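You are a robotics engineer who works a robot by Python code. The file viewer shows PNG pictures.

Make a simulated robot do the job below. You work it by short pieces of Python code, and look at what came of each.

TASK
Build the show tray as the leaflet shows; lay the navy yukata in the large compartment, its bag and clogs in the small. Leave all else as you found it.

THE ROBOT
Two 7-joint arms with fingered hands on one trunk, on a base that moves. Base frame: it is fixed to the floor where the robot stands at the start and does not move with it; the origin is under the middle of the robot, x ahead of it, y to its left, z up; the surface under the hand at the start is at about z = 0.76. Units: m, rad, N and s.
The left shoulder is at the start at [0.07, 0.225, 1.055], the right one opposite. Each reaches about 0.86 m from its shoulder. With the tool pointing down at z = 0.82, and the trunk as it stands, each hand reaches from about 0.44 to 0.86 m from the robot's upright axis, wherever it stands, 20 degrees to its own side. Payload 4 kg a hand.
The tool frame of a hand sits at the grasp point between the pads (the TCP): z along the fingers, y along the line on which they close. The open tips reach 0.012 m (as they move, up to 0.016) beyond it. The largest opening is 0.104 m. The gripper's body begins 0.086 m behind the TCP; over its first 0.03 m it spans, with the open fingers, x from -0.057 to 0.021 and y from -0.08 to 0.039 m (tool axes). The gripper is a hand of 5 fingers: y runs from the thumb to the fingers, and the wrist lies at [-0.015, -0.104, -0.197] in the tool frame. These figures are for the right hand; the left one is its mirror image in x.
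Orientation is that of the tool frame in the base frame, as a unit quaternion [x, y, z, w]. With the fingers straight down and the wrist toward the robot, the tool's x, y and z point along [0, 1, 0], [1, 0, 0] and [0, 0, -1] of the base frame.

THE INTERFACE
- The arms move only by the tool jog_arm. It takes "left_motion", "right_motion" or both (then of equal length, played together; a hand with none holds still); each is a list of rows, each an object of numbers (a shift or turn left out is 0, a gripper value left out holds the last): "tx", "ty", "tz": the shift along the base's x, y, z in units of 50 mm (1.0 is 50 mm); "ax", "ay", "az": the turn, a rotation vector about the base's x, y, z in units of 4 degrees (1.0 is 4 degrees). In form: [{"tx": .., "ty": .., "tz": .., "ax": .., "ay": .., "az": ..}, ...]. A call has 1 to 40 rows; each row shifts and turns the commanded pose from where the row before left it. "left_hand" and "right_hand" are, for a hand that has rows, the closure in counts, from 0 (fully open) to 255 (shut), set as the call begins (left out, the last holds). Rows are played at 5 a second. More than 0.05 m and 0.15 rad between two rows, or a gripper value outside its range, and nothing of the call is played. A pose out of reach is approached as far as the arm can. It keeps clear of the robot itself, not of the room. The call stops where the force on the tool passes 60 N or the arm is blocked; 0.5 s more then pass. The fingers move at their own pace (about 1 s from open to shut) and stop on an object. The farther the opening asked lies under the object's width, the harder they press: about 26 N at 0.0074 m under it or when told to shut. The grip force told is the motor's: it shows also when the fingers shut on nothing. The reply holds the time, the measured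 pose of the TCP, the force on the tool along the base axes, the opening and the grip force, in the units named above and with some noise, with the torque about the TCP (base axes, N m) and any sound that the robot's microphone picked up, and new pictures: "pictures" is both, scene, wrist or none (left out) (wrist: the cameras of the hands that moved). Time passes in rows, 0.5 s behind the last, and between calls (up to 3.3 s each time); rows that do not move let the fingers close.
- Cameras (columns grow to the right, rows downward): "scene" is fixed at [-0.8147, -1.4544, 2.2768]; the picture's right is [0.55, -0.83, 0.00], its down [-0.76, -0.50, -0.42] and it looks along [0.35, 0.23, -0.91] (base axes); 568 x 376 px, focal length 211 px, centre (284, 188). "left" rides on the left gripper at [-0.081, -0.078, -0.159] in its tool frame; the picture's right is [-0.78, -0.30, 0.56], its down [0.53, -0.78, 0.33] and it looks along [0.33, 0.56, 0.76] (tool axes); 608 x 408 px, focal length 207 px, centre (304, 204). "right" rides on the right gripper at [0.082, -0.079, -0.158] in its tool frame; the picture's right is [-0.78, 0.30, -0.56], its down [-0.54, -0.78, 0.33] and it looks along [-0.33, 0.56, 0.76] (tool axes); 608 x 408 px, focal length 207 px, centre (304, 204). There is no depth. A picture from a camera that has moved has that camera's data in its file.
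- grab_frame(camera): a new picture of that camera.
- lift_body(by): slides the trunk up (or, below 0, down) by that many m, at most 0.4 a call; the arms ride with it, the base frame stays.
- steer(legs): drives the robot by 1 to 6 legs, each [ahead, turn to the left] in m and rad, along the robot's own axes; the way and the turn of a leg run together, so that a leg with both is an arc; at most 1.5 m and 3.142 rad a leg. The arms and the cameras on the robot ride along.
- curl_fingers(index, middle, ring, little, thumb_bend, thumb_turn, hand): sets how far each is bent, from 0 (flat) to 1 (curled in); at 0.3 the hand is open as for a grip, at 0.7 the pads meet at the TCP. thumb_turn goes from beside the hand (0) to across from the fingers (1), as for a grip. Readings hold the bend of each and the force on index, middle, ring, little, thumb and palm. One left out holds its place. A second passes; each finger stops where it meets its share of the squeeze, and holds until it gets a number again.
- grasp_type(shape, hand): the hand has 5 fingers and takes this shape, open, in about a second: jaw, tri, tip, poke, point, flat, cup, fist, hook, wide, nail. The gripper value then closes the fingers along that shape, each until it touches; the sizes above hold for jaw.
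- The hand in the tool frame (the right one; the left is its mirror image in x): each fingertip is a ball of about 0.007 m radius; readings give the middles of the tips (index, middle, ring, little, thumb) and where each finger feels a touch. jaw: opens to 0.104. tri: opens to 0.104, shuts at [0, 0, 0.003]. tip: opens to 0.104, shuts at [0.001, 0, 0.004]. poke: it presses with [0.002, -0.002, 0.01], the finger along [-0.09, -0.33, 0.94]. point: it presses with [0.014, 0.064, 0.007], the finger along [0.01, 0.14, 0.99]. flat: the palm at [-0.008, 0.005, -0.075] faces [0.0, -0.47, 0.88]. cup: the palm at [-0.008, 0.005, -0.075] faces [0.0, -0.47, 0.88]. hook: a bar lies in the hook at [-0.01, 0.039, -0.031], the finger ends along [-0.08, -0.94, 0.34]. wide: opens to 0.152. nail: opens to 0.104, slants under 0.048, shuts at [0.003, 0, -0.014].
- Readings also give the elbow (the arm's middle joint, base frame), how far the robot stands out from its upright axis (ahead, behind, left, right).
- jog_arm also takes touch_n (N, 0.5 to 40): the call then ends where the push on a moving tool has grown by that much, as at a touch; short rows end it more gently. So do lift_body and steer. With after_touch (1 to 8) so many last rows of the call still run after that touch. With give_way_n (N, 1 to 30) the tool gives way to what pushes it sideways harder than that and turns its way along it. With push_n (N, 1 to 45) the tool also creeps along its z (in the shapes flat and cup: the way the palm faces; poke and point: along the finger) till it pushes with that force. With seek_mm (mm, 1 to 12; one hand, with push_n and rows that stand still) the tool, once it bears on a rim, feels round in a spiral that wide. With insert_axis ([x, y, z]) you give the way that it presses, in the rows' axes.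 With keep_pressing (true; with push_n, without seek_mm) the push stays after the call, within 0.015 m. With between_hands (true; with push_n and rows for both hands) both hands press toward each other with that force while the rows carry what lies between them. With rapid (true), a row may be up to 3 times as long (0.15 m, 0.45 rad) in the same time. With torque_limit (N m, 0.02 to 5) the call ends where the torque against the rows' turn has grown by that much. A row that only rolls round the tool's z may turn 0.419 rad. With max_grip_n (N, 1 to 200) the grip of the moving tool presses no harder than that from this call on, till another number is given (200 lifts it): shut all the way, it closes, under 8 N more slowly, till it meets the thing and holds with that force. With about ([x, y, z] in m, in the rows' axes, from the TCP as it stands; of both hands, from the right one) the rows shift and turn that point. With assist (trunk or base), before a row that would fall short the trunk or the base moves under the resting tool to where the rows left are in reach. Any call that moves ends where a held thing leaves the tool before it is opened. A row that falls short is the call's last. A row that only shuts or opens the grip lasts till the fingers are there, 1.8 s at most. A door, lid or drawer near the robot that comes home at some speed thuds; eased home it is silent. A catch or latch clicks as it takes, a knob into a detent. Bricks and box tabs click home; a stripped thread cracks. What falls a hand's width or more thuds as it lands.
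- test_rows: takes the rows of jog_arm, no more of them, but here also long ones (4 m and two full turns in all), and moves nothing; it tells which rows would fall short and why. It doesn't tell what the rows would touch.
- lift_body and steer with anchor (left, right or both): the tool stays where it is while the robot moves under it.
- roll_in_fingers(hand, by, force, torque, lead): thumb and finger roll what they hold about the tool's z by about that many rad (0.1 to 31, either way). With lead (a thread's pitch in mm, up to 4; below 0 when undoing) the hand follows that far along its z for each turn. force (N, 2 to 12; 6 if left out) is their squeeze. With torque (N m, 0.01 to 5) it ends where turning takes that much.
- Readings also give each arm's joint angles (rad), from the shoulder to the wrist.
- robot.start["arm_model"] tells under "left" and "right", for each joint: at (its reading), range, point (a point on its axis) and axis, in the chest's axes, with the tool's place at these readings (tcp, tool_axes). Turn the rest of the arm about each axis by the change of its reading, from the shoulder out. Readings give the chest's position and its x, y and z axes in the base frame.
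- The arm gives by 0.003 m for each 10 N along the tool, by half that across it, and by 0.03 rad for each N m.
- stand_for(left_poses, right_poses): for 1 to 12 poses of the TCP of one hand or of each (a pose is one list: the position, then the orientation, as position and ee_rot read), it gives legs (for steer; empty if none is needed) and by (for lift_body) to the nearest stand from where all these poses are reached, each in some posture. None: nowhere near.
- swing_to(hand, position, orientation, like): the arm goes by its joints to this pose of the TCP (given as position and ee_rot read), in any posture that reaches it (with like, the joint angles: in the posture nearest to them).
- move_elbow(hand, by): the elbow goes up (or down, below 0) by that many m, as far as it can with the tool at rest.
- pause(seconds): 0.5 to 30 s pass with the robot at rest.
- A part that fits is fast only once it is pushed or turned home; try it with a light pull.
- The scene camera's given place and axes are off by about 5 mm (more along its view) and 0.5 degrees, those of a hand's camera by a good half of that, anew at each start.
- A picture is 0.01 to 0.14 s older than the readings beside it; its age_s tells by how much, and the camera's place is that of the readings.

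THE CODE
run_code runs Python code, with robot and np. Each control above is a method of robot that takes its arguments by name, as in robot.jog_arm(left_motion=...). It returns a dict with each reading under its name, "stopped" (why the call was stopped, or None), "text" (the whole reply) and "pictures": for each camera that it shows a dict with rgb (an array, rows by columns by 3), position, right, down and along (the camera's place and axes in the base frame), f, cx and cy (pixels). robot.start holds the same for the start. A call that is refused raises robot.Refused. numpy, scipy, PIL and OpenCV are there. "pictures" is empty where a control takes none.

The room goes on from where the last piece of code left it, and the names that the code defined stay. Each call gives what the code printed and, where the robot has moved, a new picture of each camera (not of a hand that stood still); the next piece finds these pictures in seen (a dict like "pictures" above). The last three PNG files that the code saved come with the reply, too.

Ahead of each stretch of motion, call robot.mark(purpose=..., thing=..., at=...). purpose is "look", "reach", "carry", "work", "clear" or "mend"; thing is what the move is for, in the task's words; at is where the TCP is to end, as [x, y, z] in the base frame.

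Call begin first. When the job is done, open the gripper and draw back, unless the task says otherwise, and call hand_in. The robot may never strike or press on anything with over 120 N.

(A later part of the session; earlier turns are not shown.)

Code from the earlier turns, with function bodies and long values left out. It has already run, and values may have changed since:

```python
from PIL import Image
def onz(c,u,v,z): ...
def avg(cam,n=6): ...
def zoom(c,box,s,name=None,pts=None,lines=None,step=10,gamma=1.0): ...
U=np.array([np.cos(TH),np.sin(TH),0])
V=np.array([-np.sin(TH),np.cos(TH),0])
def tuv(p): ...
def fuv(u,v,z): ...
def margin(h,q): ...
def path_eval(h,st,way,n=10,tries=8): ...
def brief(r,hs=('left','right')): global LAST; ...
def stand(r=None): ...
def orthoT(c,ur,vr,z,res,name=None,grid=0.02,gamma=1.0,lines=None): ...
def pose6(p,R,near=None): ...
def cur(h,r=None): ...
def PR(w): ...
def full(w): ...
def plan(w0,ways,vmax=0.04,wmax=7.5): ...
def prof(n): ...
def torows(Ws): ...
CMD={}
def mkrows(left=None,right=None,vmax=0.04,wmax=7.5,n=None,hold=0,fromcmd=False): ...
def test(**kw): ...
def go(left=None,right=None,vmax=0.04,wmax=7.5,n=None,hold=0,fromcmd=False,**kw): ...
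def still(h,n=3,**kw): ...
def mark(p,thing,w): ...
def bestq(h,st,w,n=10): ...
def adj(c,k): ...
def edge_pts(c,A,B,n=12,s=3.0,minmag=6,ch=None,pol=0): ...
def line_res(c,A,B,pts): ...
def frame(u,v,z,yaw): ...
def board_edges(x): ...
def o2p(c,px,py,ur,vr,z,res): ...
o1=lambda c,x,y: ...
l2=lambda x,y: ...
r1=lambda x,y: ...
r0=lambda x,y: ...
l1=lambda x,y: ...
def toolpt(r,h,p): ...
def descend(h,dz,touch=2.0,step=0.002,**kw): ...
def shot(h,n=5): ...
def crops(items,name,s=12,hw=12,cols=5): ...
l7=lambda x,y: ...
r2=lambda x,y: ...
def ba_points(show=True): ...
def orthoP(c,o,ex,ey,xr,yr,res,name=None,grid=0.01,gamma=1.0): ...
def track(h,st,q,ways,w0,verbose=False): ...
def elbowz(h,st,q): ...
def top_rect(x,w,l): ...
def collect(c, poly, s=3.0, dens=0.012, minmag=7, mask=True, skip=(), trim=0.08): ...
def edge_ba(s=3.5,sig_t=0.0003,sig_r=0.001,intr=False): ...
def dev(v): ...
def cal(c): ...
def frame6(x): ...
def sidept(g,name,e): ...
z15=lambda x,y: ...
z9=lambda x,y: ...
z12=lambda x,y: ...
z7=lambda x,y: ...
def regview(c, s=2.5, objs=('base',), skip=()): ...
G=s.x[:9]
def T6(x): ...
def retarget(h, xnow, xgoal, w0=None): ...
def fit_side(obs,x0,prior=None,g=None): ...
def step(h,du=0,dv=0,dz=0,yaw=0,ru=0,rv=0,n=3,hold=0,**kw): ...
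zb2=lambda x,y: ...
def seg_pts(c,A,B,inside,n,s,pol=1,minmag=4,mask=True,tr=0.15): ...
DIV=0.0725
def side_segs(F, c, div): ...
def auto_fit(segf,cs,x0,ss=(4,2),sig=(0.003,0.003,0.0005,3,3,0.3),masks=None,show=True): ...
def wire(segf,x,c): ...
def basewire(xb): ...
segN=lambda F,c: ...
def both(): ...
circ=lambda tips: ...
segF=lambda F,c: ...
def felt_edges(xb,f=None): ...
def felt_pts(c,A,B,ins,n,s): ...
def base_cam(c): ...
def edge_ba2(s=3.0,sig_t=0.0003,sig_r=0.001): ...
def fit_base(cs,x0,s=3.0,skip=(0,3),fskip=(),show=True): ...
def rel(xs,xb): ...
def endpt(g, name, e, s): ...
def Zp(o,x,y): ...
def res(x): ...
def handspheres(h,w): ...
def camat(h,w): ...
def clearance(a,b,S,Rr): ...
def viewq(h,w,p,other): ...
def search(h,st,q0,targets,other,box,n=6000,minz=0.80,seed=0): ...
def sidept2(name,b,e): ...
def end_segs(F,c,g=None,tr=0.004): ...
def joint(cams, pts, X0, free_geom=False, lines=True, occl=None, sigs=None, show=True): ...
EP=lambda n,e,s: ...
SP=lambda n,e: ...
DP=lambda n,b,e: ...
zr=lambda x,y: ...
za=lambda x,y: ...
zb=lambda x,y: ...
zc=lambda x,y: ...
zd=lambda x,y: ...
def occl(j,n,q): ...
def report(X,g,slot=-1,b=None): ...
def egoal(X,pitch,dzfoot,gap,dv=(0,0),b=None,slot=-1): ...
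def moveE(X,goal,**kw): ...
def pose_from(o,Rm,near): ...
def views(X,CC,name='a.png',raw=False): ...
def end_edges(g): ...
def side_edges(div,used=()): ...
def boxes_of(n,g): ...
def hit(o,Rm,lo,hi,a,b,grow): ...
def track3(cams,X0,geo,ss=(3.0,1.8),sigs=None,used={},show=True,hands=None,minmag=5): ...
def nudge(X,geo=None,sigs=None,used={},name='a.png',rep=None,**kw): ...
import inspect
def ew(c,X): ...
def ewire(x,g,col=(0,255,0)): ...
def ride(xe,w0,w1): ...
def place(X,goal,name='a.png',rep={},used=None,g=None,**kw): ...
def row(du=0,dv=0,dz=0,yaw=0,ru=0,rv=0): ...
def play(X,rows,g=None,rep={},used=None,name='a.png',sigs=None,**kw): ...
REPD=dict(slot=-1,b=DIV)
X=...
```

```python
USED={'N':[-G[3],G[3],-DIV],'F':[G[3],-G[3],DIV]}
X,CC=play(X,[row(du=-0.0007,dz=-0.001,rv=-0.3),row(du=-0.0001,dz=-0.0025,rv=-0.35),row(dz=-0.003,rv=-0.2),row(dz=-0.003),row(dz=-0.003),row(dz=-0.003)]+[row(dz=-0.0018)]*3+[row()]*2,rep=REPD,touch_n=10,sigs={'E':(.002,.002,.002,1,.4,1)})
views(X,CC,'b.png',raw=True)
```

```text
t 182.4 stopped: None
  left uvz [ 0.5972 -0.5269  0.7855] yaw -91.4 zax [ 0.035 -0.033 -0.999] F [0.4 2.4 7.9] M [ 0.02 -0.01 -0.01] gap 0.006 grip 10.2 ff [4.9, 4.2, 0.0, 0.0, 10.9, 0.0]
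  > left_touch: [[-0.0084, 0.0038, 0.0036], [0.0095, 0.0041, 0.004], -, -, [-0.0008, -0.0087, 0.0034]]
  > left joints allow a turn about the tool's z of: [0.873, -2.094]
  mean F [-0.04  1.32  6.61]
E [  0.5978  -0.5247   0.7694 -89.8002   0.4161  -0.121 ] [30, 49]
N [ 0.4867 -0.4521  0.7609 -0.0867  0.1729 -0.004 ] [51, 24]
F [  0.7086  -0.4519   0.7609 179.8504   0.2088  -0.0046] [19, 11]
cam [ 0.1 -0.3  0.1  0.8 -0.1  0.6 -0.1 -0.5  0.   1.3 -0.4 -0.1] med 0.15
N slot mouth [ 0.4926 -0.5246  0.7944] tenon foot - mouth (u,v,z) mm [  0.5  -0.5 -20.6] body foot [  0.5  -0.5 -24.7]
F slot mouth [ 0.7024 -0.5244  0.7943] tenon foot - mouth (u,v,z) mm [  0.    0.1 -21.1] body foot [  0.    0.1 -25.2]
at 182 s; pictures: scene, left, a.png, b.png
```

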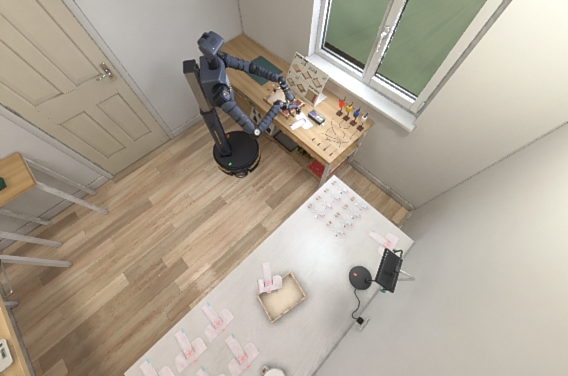

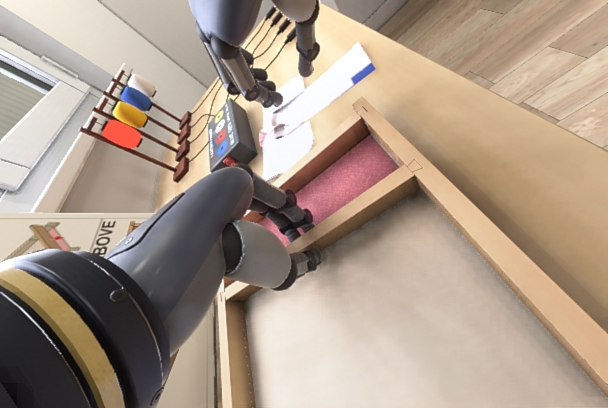

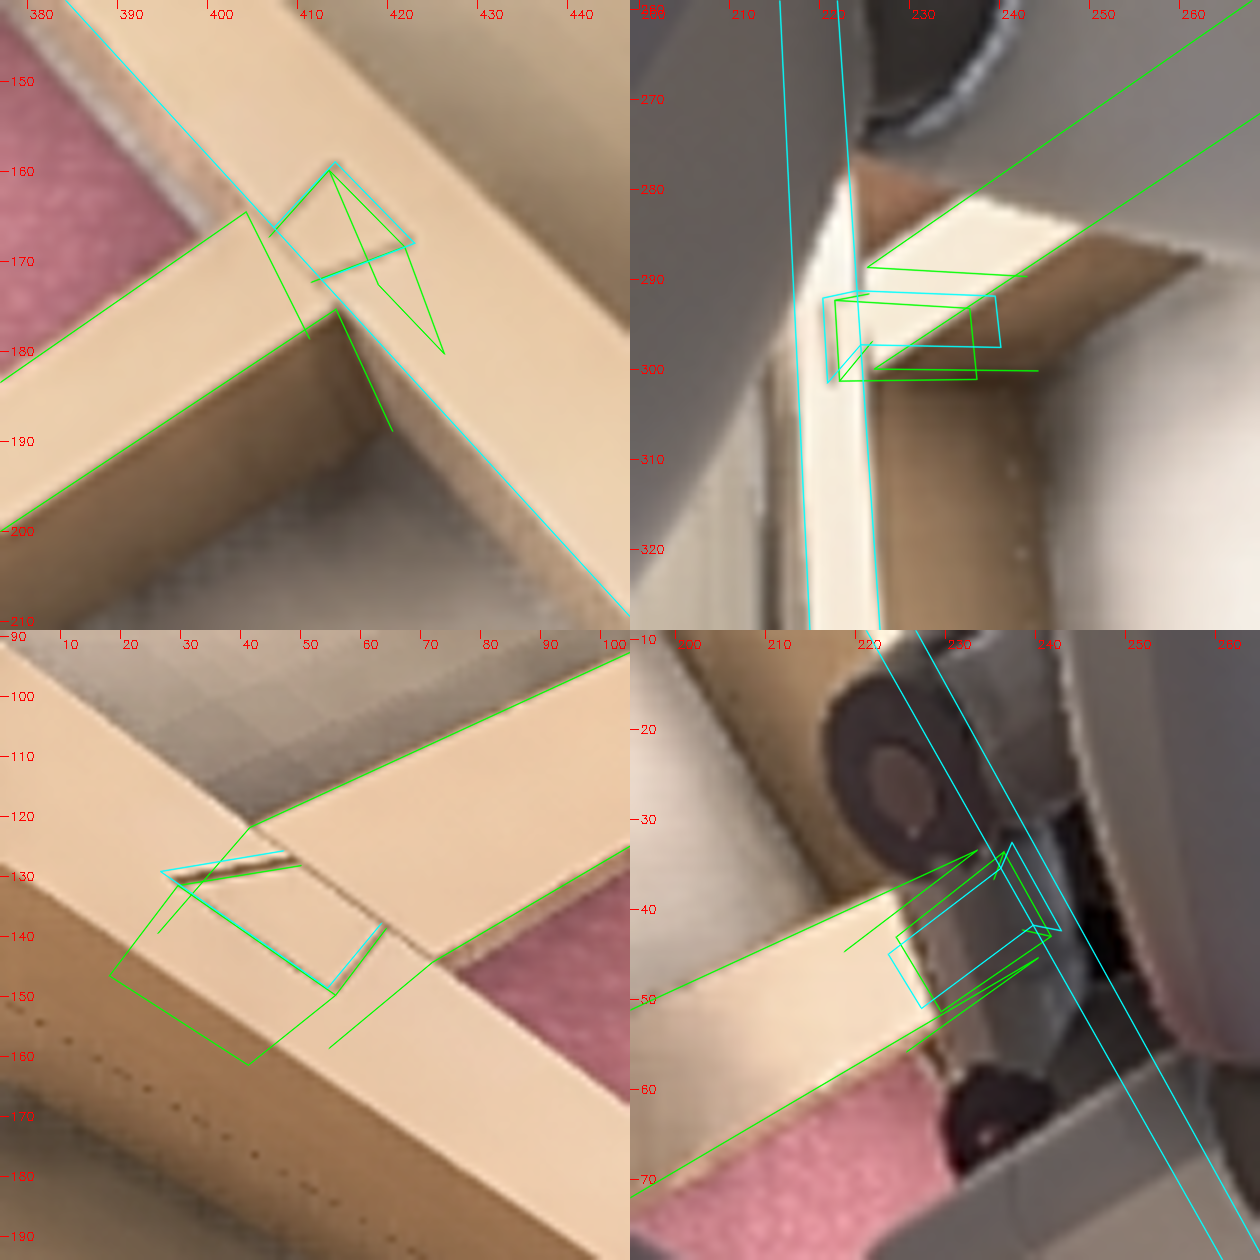

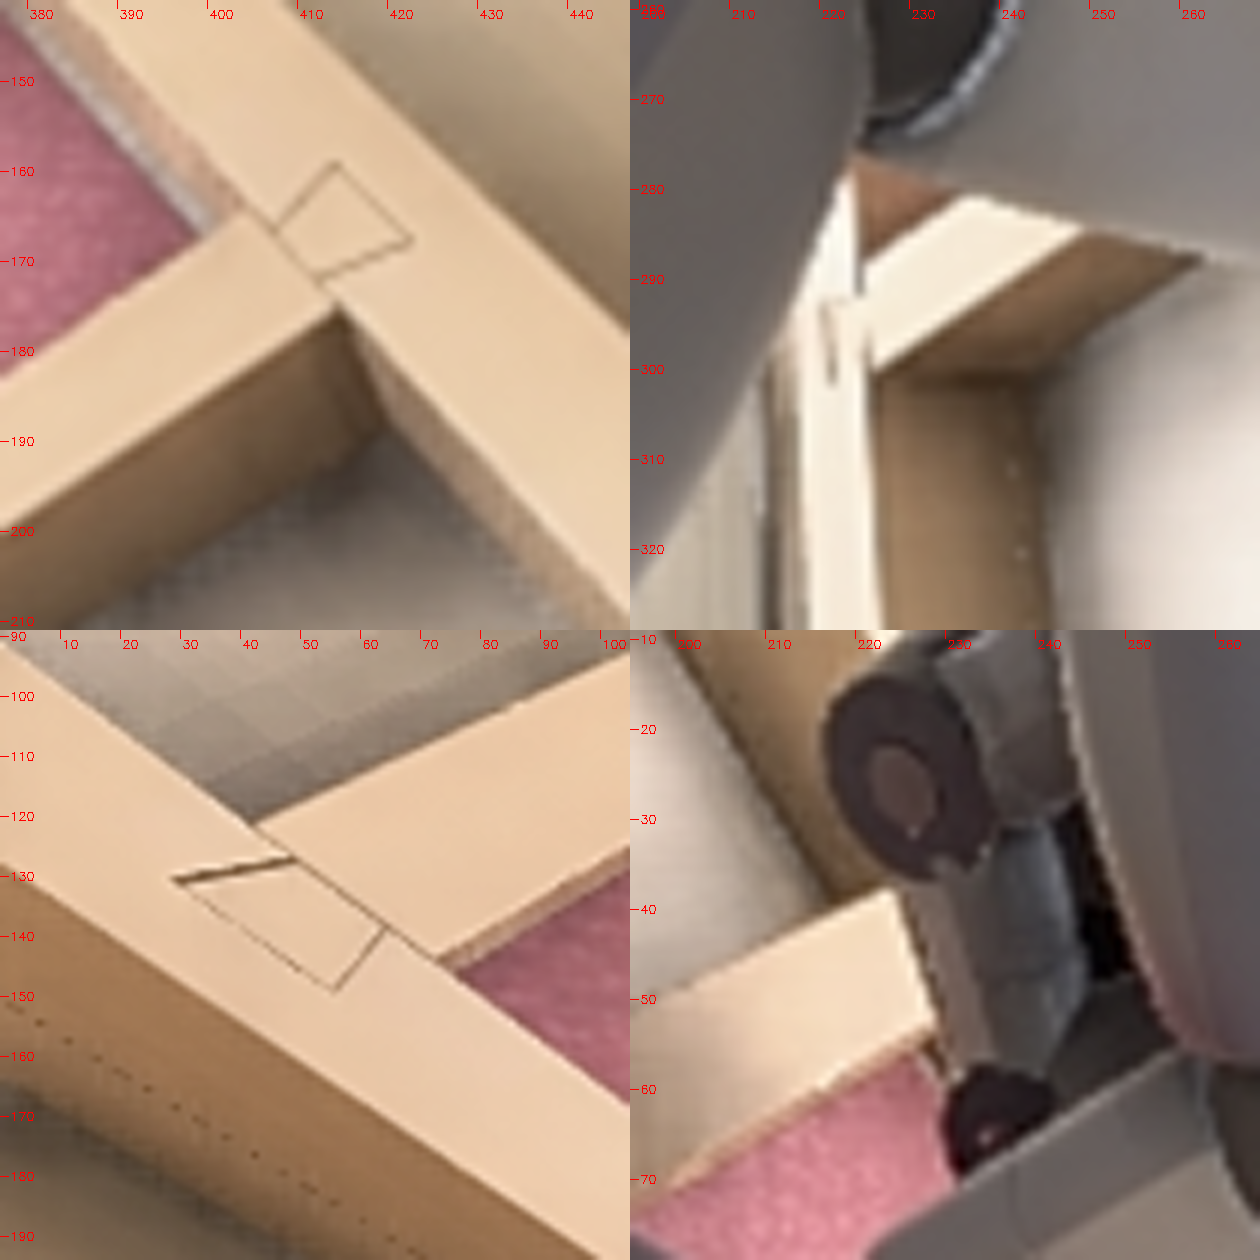

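```python
XT=dict(X)
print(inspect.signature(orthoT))
a=orthoT(CC[0],(0.40,0.68),(-0.88,-0.60),0.765,0.0004,'a.png');b=orthoT(CC[1],(0.40,0.68),(-0.88,-0.60),0.765,0.0004,'b.png')
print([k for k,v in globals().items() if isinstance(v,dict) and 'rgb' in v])
```

```text
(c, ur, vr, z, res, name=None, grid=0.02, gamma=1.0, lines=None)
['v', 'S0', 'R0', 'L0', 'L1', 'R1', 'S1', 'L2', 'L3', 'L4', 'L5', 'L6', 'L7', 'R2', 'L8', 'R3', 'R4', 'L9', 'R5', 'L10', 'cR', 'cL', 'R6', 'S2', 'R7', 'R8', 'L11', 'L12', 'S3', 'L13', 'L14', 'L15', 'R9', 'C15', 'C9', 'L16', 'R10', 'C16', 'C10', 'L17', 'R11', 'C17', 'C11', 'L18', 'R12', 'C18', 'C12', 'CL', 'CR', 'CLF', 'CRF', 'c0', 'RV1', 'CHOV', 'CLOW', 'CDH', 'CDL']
at 182 s; pictures: a.png, b.png
```

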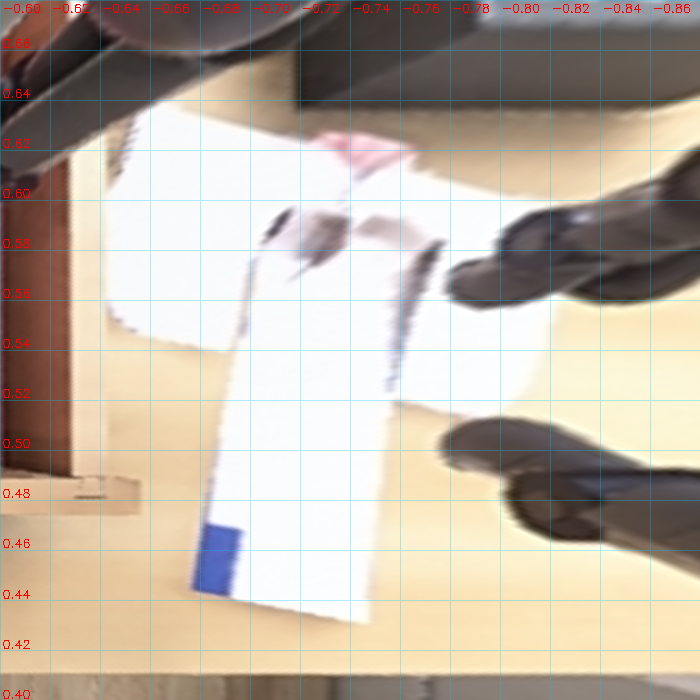

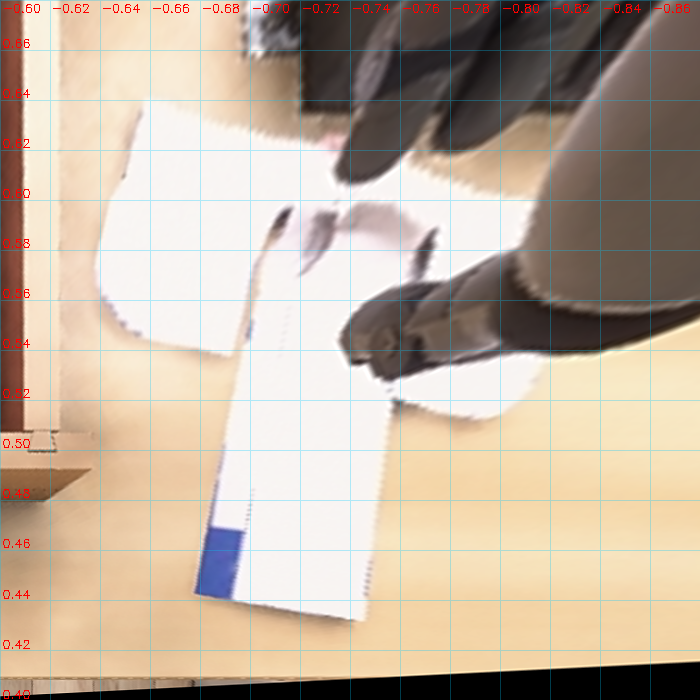

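```python
S=avg('scene')
zoom(S,(120,160,430,376),4,'a.png');zoom(S,(215,25,385,200),7,'b.png',gamma=0.9)
ims=[globals()[k]['rgb'] for k in ('L0','R0','L1','R1','R2','R3','R4','R5','R6')]
Image.fromarray(np.vstack([np.hstack(ims[i:i+3]) for i in (0,3,6)]).astype(np.uint8)).save('c.png')
```

```text
at 182 s; pictures: a.png, b.png, c.png
```

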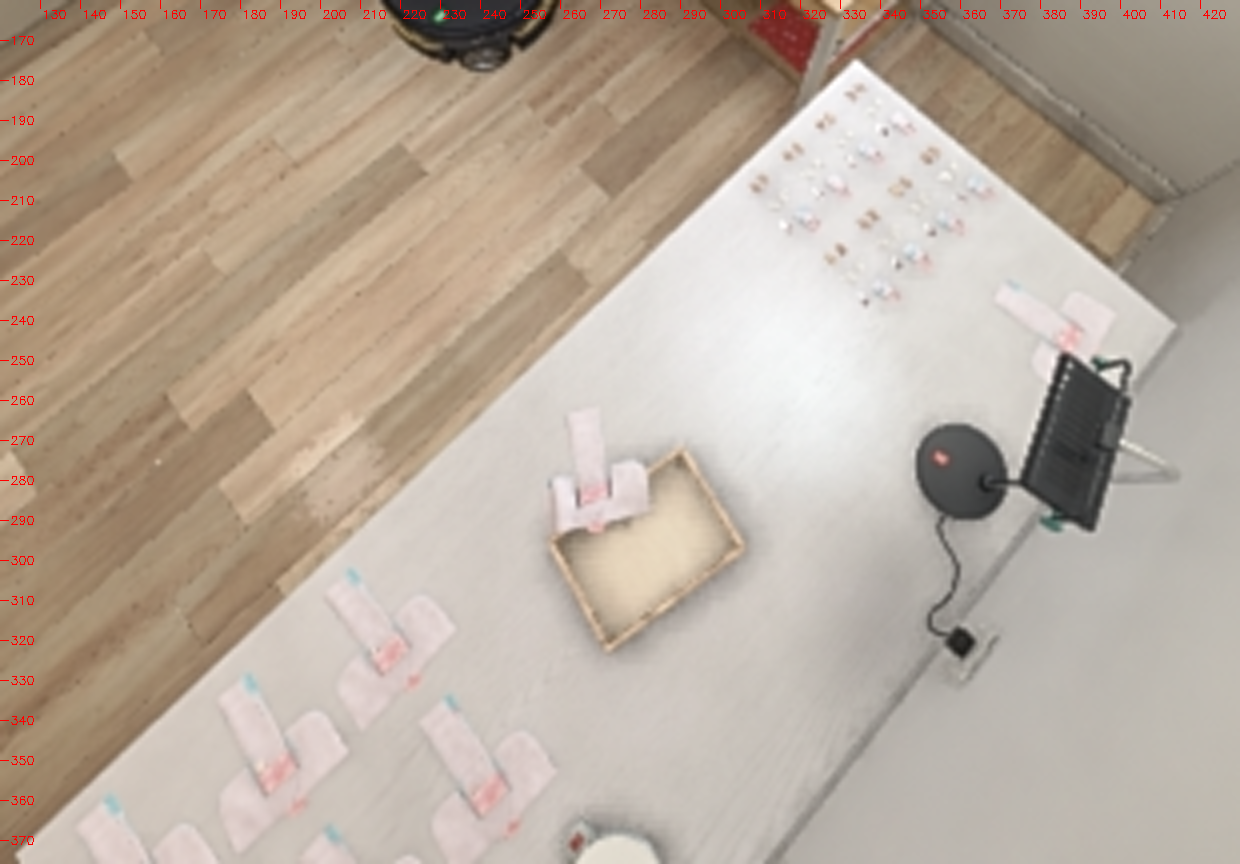

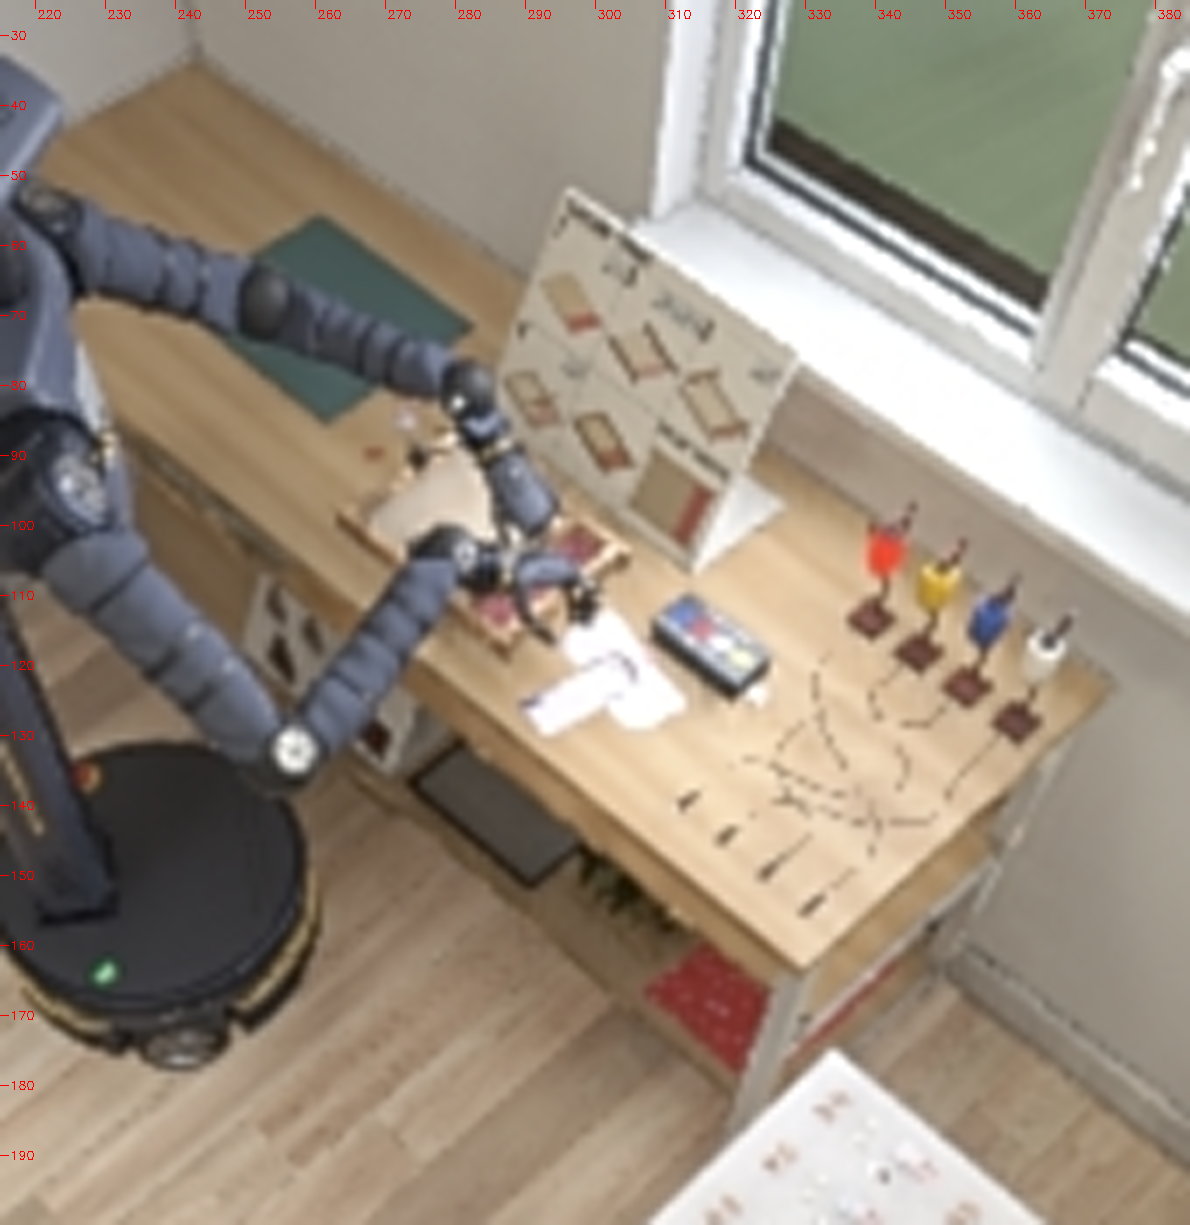

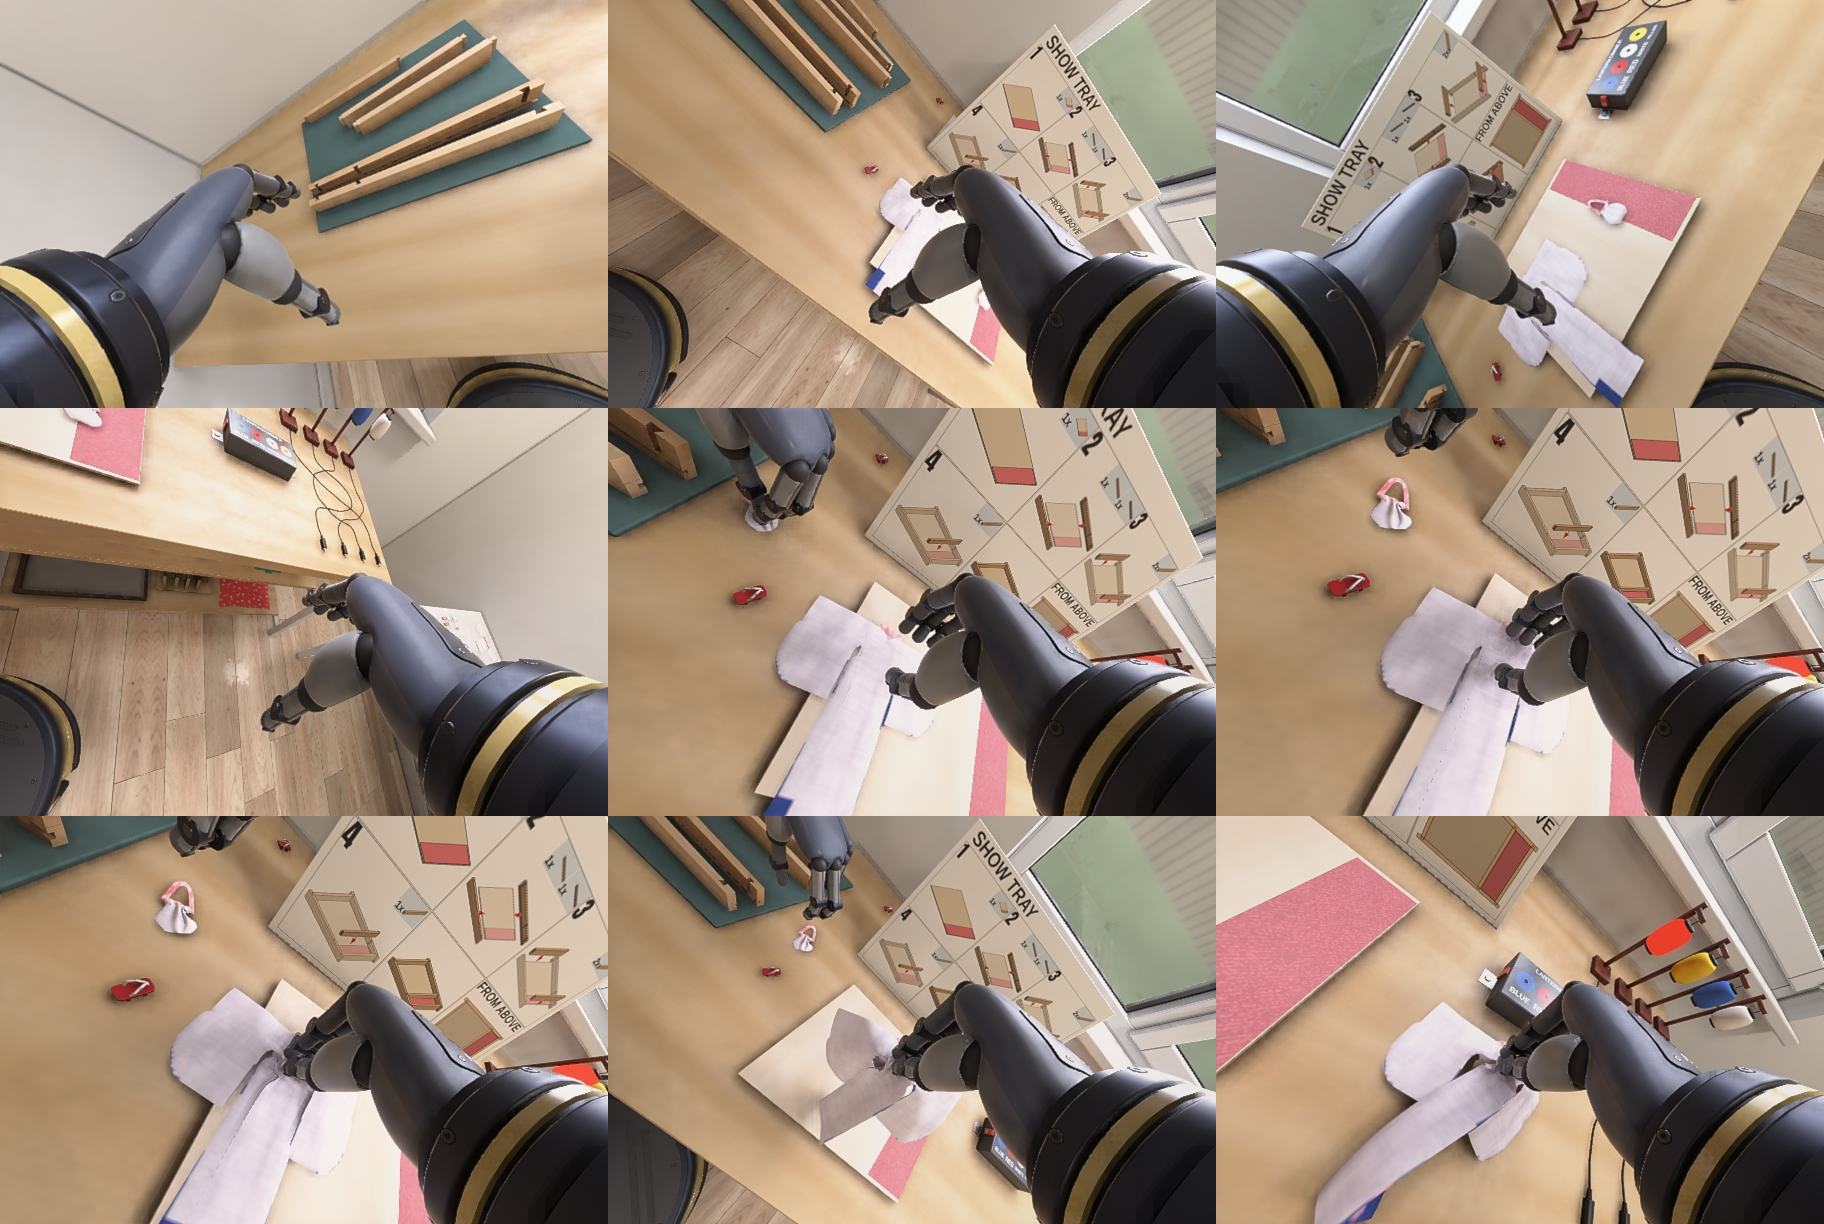

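```python
mark('clear','divider',(0.597,-0.527,0.835))
r=step('left',dz=0.003,n=2,left_hand=185)
w=cur('left')
lw=[(w[0],w[1],0.832,w[3],w[4]*0.5,w[5]*0.5),(0.635,-0.36,0.865,-90,0,0),(0.675,-0.18,0.84,-90,0,0)]
rw=[(0.562,-0.72,0.828,-7,-4,-10),(0.580,-0.7372,0.803,-10,0,0)]
test(left=lw,right=rw)
mark('reach','navy yukata',(0.582,-0.7375,0.776))
r=go(left=lw,right=rw,vmax=0.04)
CL,CR=both()
tips=np.array(LAST['right']['right_fingertips']) if isinstance(LAST.get('right'),dict) else None
print(tips, LAST.keys())
a=orthoT(CR,(0.42,0.68),(-0.86,-0.60),0.765,0.0003,'b.png')
```

```text
t 183.3 stopped: None
  left uvz [ 0.5978 -0.5274  0.7828] yaw -91.6 zax [ 0.035 -0.027 -0.999] F [ 0.  -0.1  0.2] M [-0.    0.02  0.  ] gap 0.0163 grip 0.1 ff [0.1, 0.1, 0.0, 0.0, 0.0, 0.1]
  > left joints allow a turn about the tool's z of: [1.047, -2.094]
13 rows: every row is in reach
left fingertips at the last pose, as now bent (base frame): [[0.611, -0.328, 0.837], [0.629, -0.331, 0.836], [0.649, -0.313, 0.905], [0.661, -0.314, 0.911], [0.627, -0.292, 0.838]]
right fingertips at the last pose, as now bent (base frame): [[0.438, -0.842, 0.799], [0.432, -0.857, 0.8], [0.426, -0.872, 0.803], [0.422, -0.888, 0.815], [0.397, -0.832, 0.8]]
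t 186.3 stopped: None
  left uvz [ 0.6747 -0.1795  0.8408] yaw -89.7 zax [ 0.007 -0.009 -1.   ] F [ 0.2 -0.5  0.2] M [0.04 0.01 0.03] gap 0.0264 grip 0.0 ff [0.0, 0.0, 0.0, 0.1, 0.1, 0.0]
  right uvz [ 0.5798 -0.7364  0.8027] yaw -9.8 zax [-0.007 -0.002 -1.   ] F [-0.4  0.   0.8] M [-0.01  0.02  0.  ] gap 0.0288 grip 0.2 ff [0.0, 0.0, 0.0, 0.0, 0.1, 0.0]
  > left joints allow a turn about the tool's z of: [2.618, -3.142]
  > right joints allow a turn about the tool's z of: [1.745, -0.698]
None dict_keys(['stopped', 'text', 'time', 'left_position', 'left_ee_rot', 'left_wrist_force', 'left_moment', 'left_finger_gap', 'left_gripper_force', 'left_shape', 'left_bend', 'left_finger forces', 'left_fingertips', 'left_joint angles', 'left_elbow', 'right_position', 'right_ee_rot', 'right_wrist_force', 'right_moment', 'right_finger_gap', 'right_gripper_force', 'right_shape', 'right_bend', 'right_finger forces', 'right_fingertips', 'right_joint angles', 'right_elbow', "left joints allow a turn about the tool's z of", "right joints allow a turn about the tool's z of", 'trunk travel left (down, up)', 'robot x, y, heading', 'stands out', 'chest position', 'chest axes', 'pictures'])
at 186 s; pictures: scene, right, left, b.png
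```

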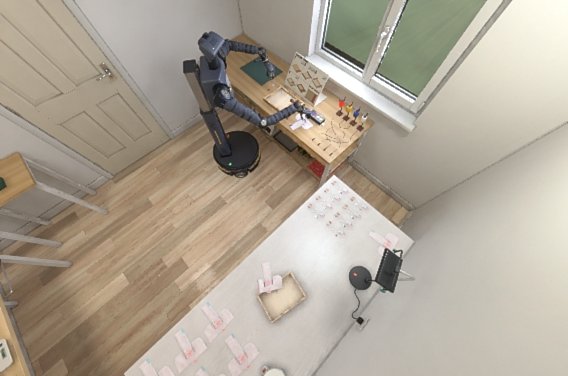

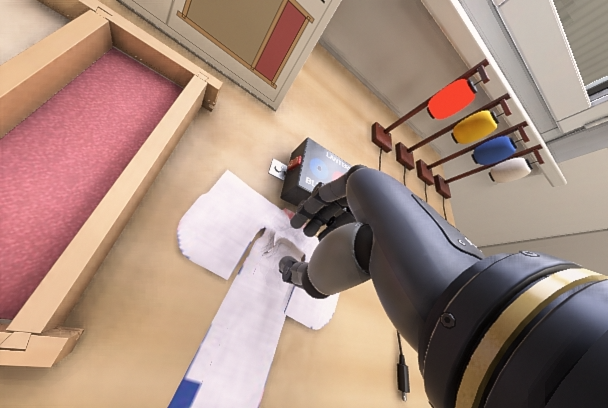

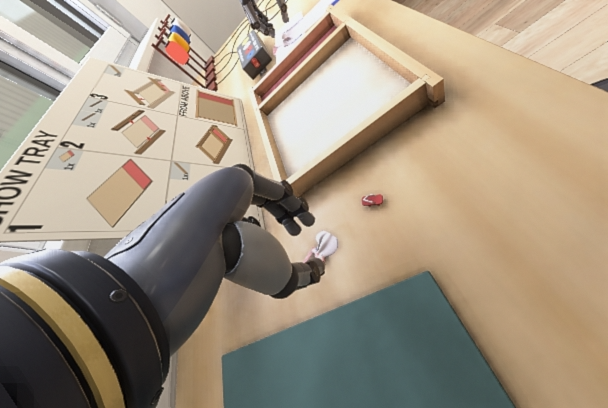

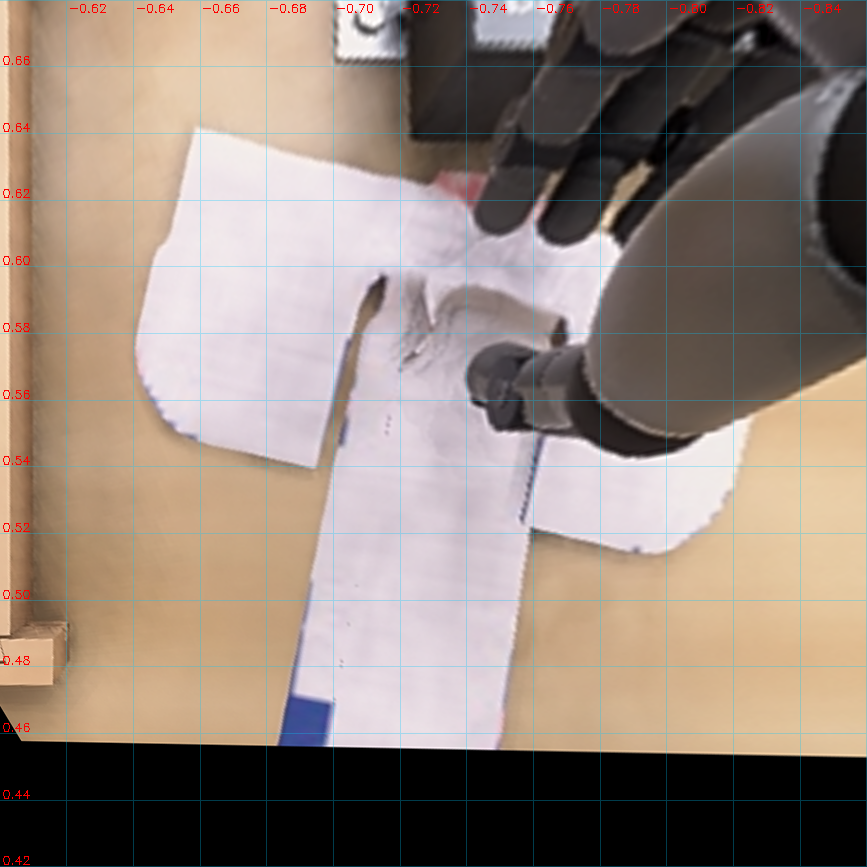

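```python
rows=[row(du=0.0007,dz=-0.008),row(du=0.0005,dz=-0.007),row(dz=-0.005),row(dz=-0.004),row(dz=-0.003),row(dz=-0.002),row(dz=-0.002),row(dz=-0.002)]
r=robot.jog_arm(right_motion=rows,touch_n=2);brief(r,['right']);CMD.pop('right',None)
print([l for l in r['text'].split('\n') if 'right_touch' in l or 'right_finger forces' in l])
```

```text
t 188.8 stopped: stopped in row 8 (right hand): the force on the tool changed by as much as was asked; the commanded pose now lies on the row's line, as far along as the tool got
  right uvz [ 0.5808 -0.7361  0.773 ] yaw -9.8 zax [-0.006 -0.003 -1.   ] F [ 0.3 -0.9 -0.6] M [ 0.   -0.02 -0.01] gap 0.0221 grip 8.5 ff [0.0, 0.0, 0.1, 0.0, 0.0, 0.0]
  > right joints allow a turn about the tool's z of: [1.571, -0.698]
  > stopped in row 8 (right hand): the force on the tool changed by as much as was asked; the commanded pose now lies on the row's line, as far along as the tool got
['right_finger forces: [0.0, 0.0, 0.1, 0.0, 0.0, 0.0]']
at 189 s; pictures: scene, right
```

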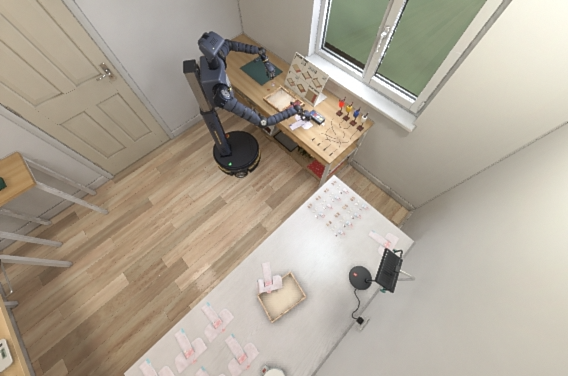

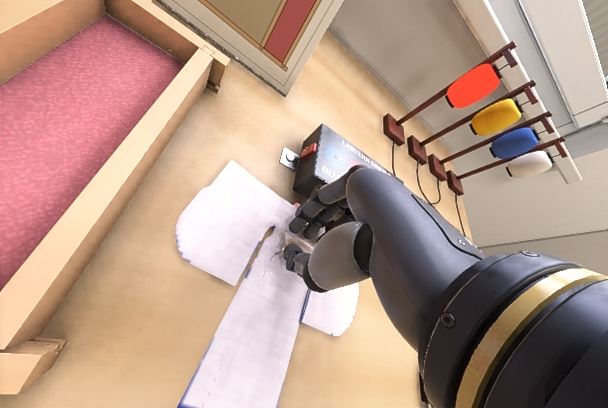

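```python
r=still('right',5,right_hand=255,push_n=3,max_grip_n=15);print([l for l in r['text'].split('\n') if l.startswith('right_') and ('touch' in l or 'fingertips' in l)])
CR=cal(shot('right',3));zoom(CR,(160,140,400,380),4,'a.png');
```

```text
t 190.9 stopped: None
  right uvz [ 0.5809 -0.7366  0.772 ] yaw -9.8 zax [-0.001 -0.001 -1.   ] F [0.4 0.2 4.3] M [ 0.02 -0.01  0.  ] gap 0.0053 grip 15.4 ff [0.0, 0.0, 0.1, 0.0, 0.0, 0.0]
  > right joints allow a turn about the tool's z of: [1.571, -0.698]
['right_fingertips: [[0.0057, 0.0088, 0.0047], [-0.0112, 0.0069, 0.0023], [-0.0272, 0.0046, -0.0002], [-0.0416, 0.0066, -0.0121], [0.0008, -0.0022, 0.0002]]']
at 191 s; pictures: scene, right, a.png
```

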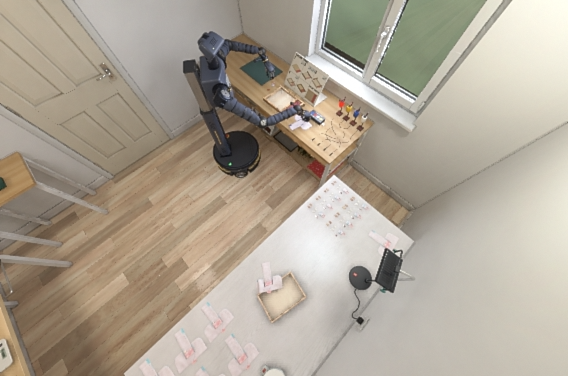

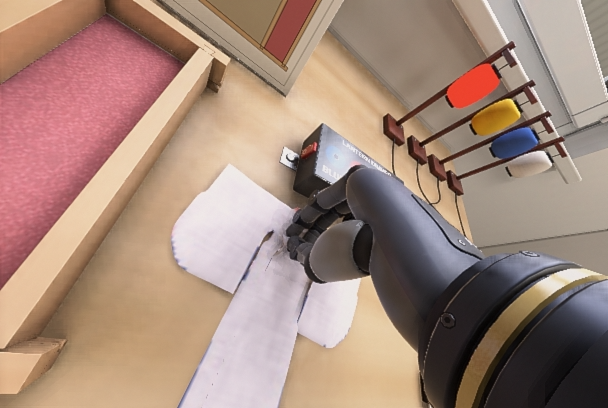

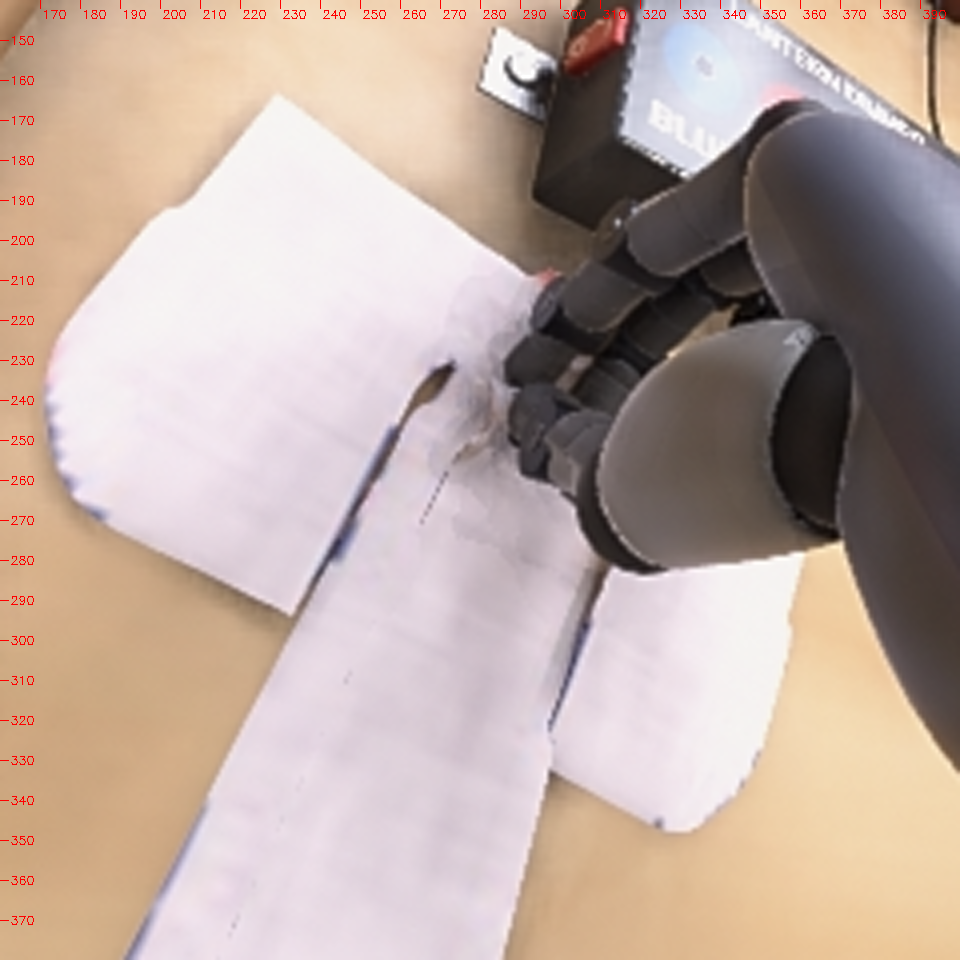

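```python
mark('carry','navy yukata',(0.651,-0.413,0.787))
ways=[(0.578,-0.7365,0.81,-10,0,0),(0.565,-0.728,0.90,-8,0,0),(0.562,-0.70,0.975,-5,0,0)]
test(right=ways+[(0.57,-0.55,0.985,-1,0,0),(0.57,-0.413,0.96,0,0,0),(0.59,-0.413,0.90,0,0,0),(0.651,-0.413,0.785,0,0,0)])
r=go(right=ways,vmax=0.03)
CL,CR=both();Image.fromarray(np.hstack([CL['rgb'],CR['rgb']]).astype(np.uint8)).save('c.png');S=avg('scene');zoom(S,(250,70,340,150),10,'a.png');
```

```text
20 rows: every row is in reach
right fingertips at the last pose, as now bent (base frame): [[0.563, -0.533, 0.78], [0.557, -0.549, 0.782], [0.552, -0.564, 0.784], [0.551, -0.58, 0.796], [0.551, -0.536, 0.784]]
t 193.5 stopped: None
  right uvz [ 0.5618 -0.6992  0.9736] yaw -5.2 zax [ 0.001  0.001 -1.   ] F [-0.4  0.  -0.7] M [0.05 0.   0.02] gap 0.0048 grip 15.3 ff [0.1, 0.0, 0.1, 0.1, 0.0, 0.0]
  > right joints allow a turn about the tool's z of: [2.269, -1.222]
at 194 s; pictures: scene, right, c.png, a.png
```

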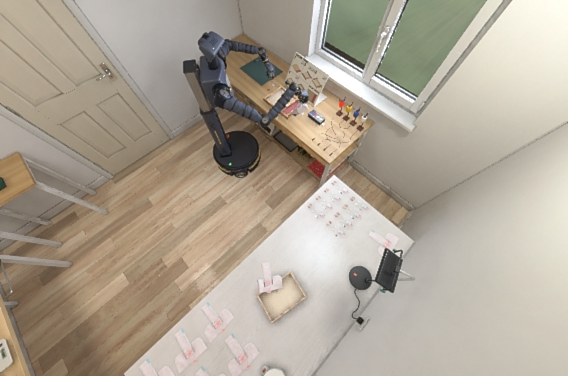

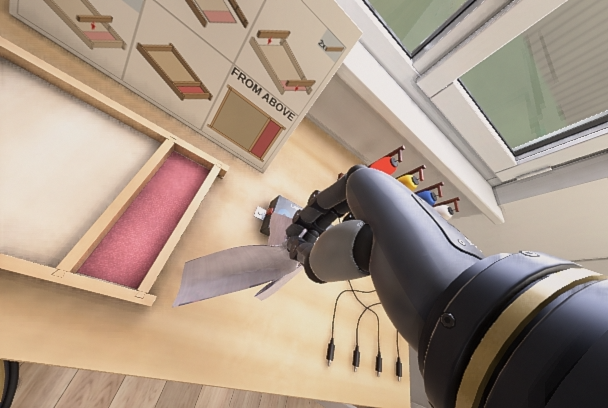

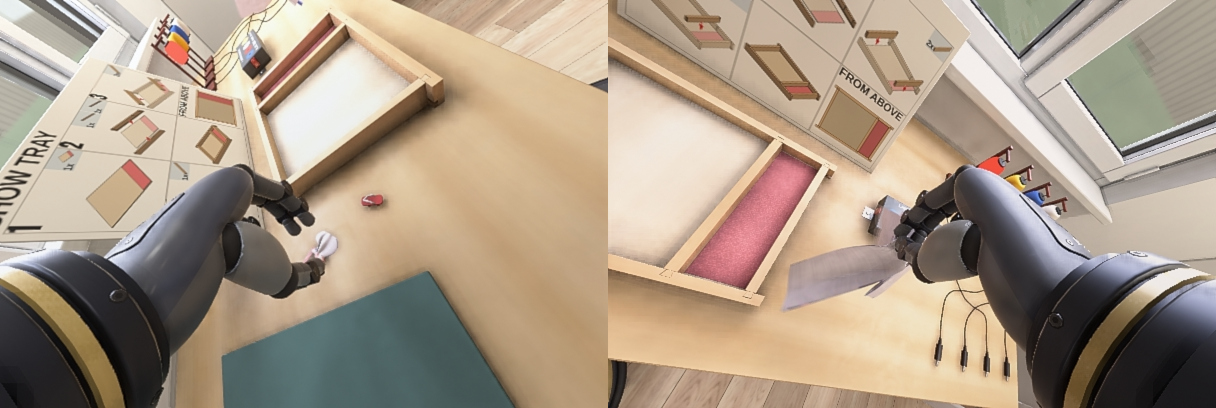

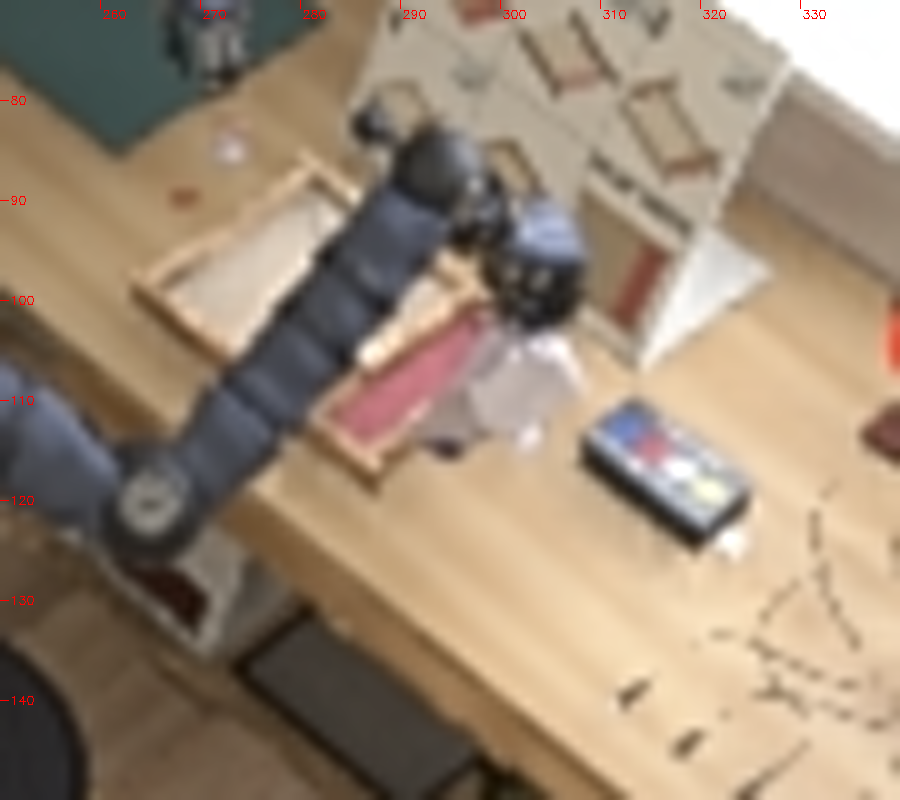

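```python
w=cur('right');P=fuv(*w[:3])
L=[(P,P-[0,0,0.16],(0,255,0)),(P-[0,0,0.16],P-[0,0,0.16]+0.05*U,(255,0,0)),(P-[0,0,0.16],P-[0,0,0.16]+0.05*V,(0,0,255)),(P-[0,0,0.08],P-[0,0,0.08]+0.05*U,(255,0,0)),(P-[0,0,0.08],P-[0,0,0.08]+0.05*V,(0,0,255))]
zoom(CR,(160,180,330,320),7,'a.png',gamma=0.9,lines=L);zoom(S,(280,90,320,125),24,'b.png',lines=L)
for q in ((187.5,262),(174,307),(258,297),(275,203)):
    print(q,[tuple(np.round(tuv(onz(CR,*q,z))-w[:3],3)) for z in (0.80,0.82,0.84,0.86,0.89)])
```

```text
(187.5, 262) [(np.float64(-0.021), np.float64(0.066), np.float64(-0.174)), (np.float64(-0.024), np.float64(0.067), np.float64(-0.154)), (np.float64(-0.027), np.float64(0.069), np.float64(-0.134)), (np.float64(-0.03), np.float64(0.07), np.float64(-0.114)), (np.float64(-0.034), np.float64(0.071), np.float64(-0.084))]
(174, 307) [(np.float64(-0.076), np.float64(0.055), np.float64(-0.174)), (np.float64(-0.075), np.float64(0.057), np.float64(-0.154)), (np.float64(-0.075), np.float64(0.059), np.float64(-0.134)), (np.float64(-0.074), np.float64(0.061), np.float64(-0.114)), (np.float64(-0.074), np.float64(0.063), np.float64(-0.084))]
(258, 297) [(np.float64(-0.035), np.float64(-0.049), np.float64(-0.174)), (np.float64(-0.037), np.float64(-0.041), np.float64(-0.154)), (np.float64(-0.039), np.float64(-0.033), np.float64(-0.134)), (np.float64(-0.041), np.float64(-0.025), np.float64(-0.114)), (np.float64(-0.044), np.float64(-0.013), np.float64(-0.084))]
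(275, 203) [(np.float64(0.128), np.float64(-0.023), np.float64(-0.174)), (np.float64(0.116), np.float64(-0.017), np.float64(-0.154)), (np.float64(0.105), np.float64(-0.01), np.float64(-0.134)), (np.float64(0.093), np.float64(-0.004), np.float64(-0.114)), (np.float64(0.075), np.float64(0.006), np.float64(-0.084))]
at 194 s; pictures: a.png, b.png
```

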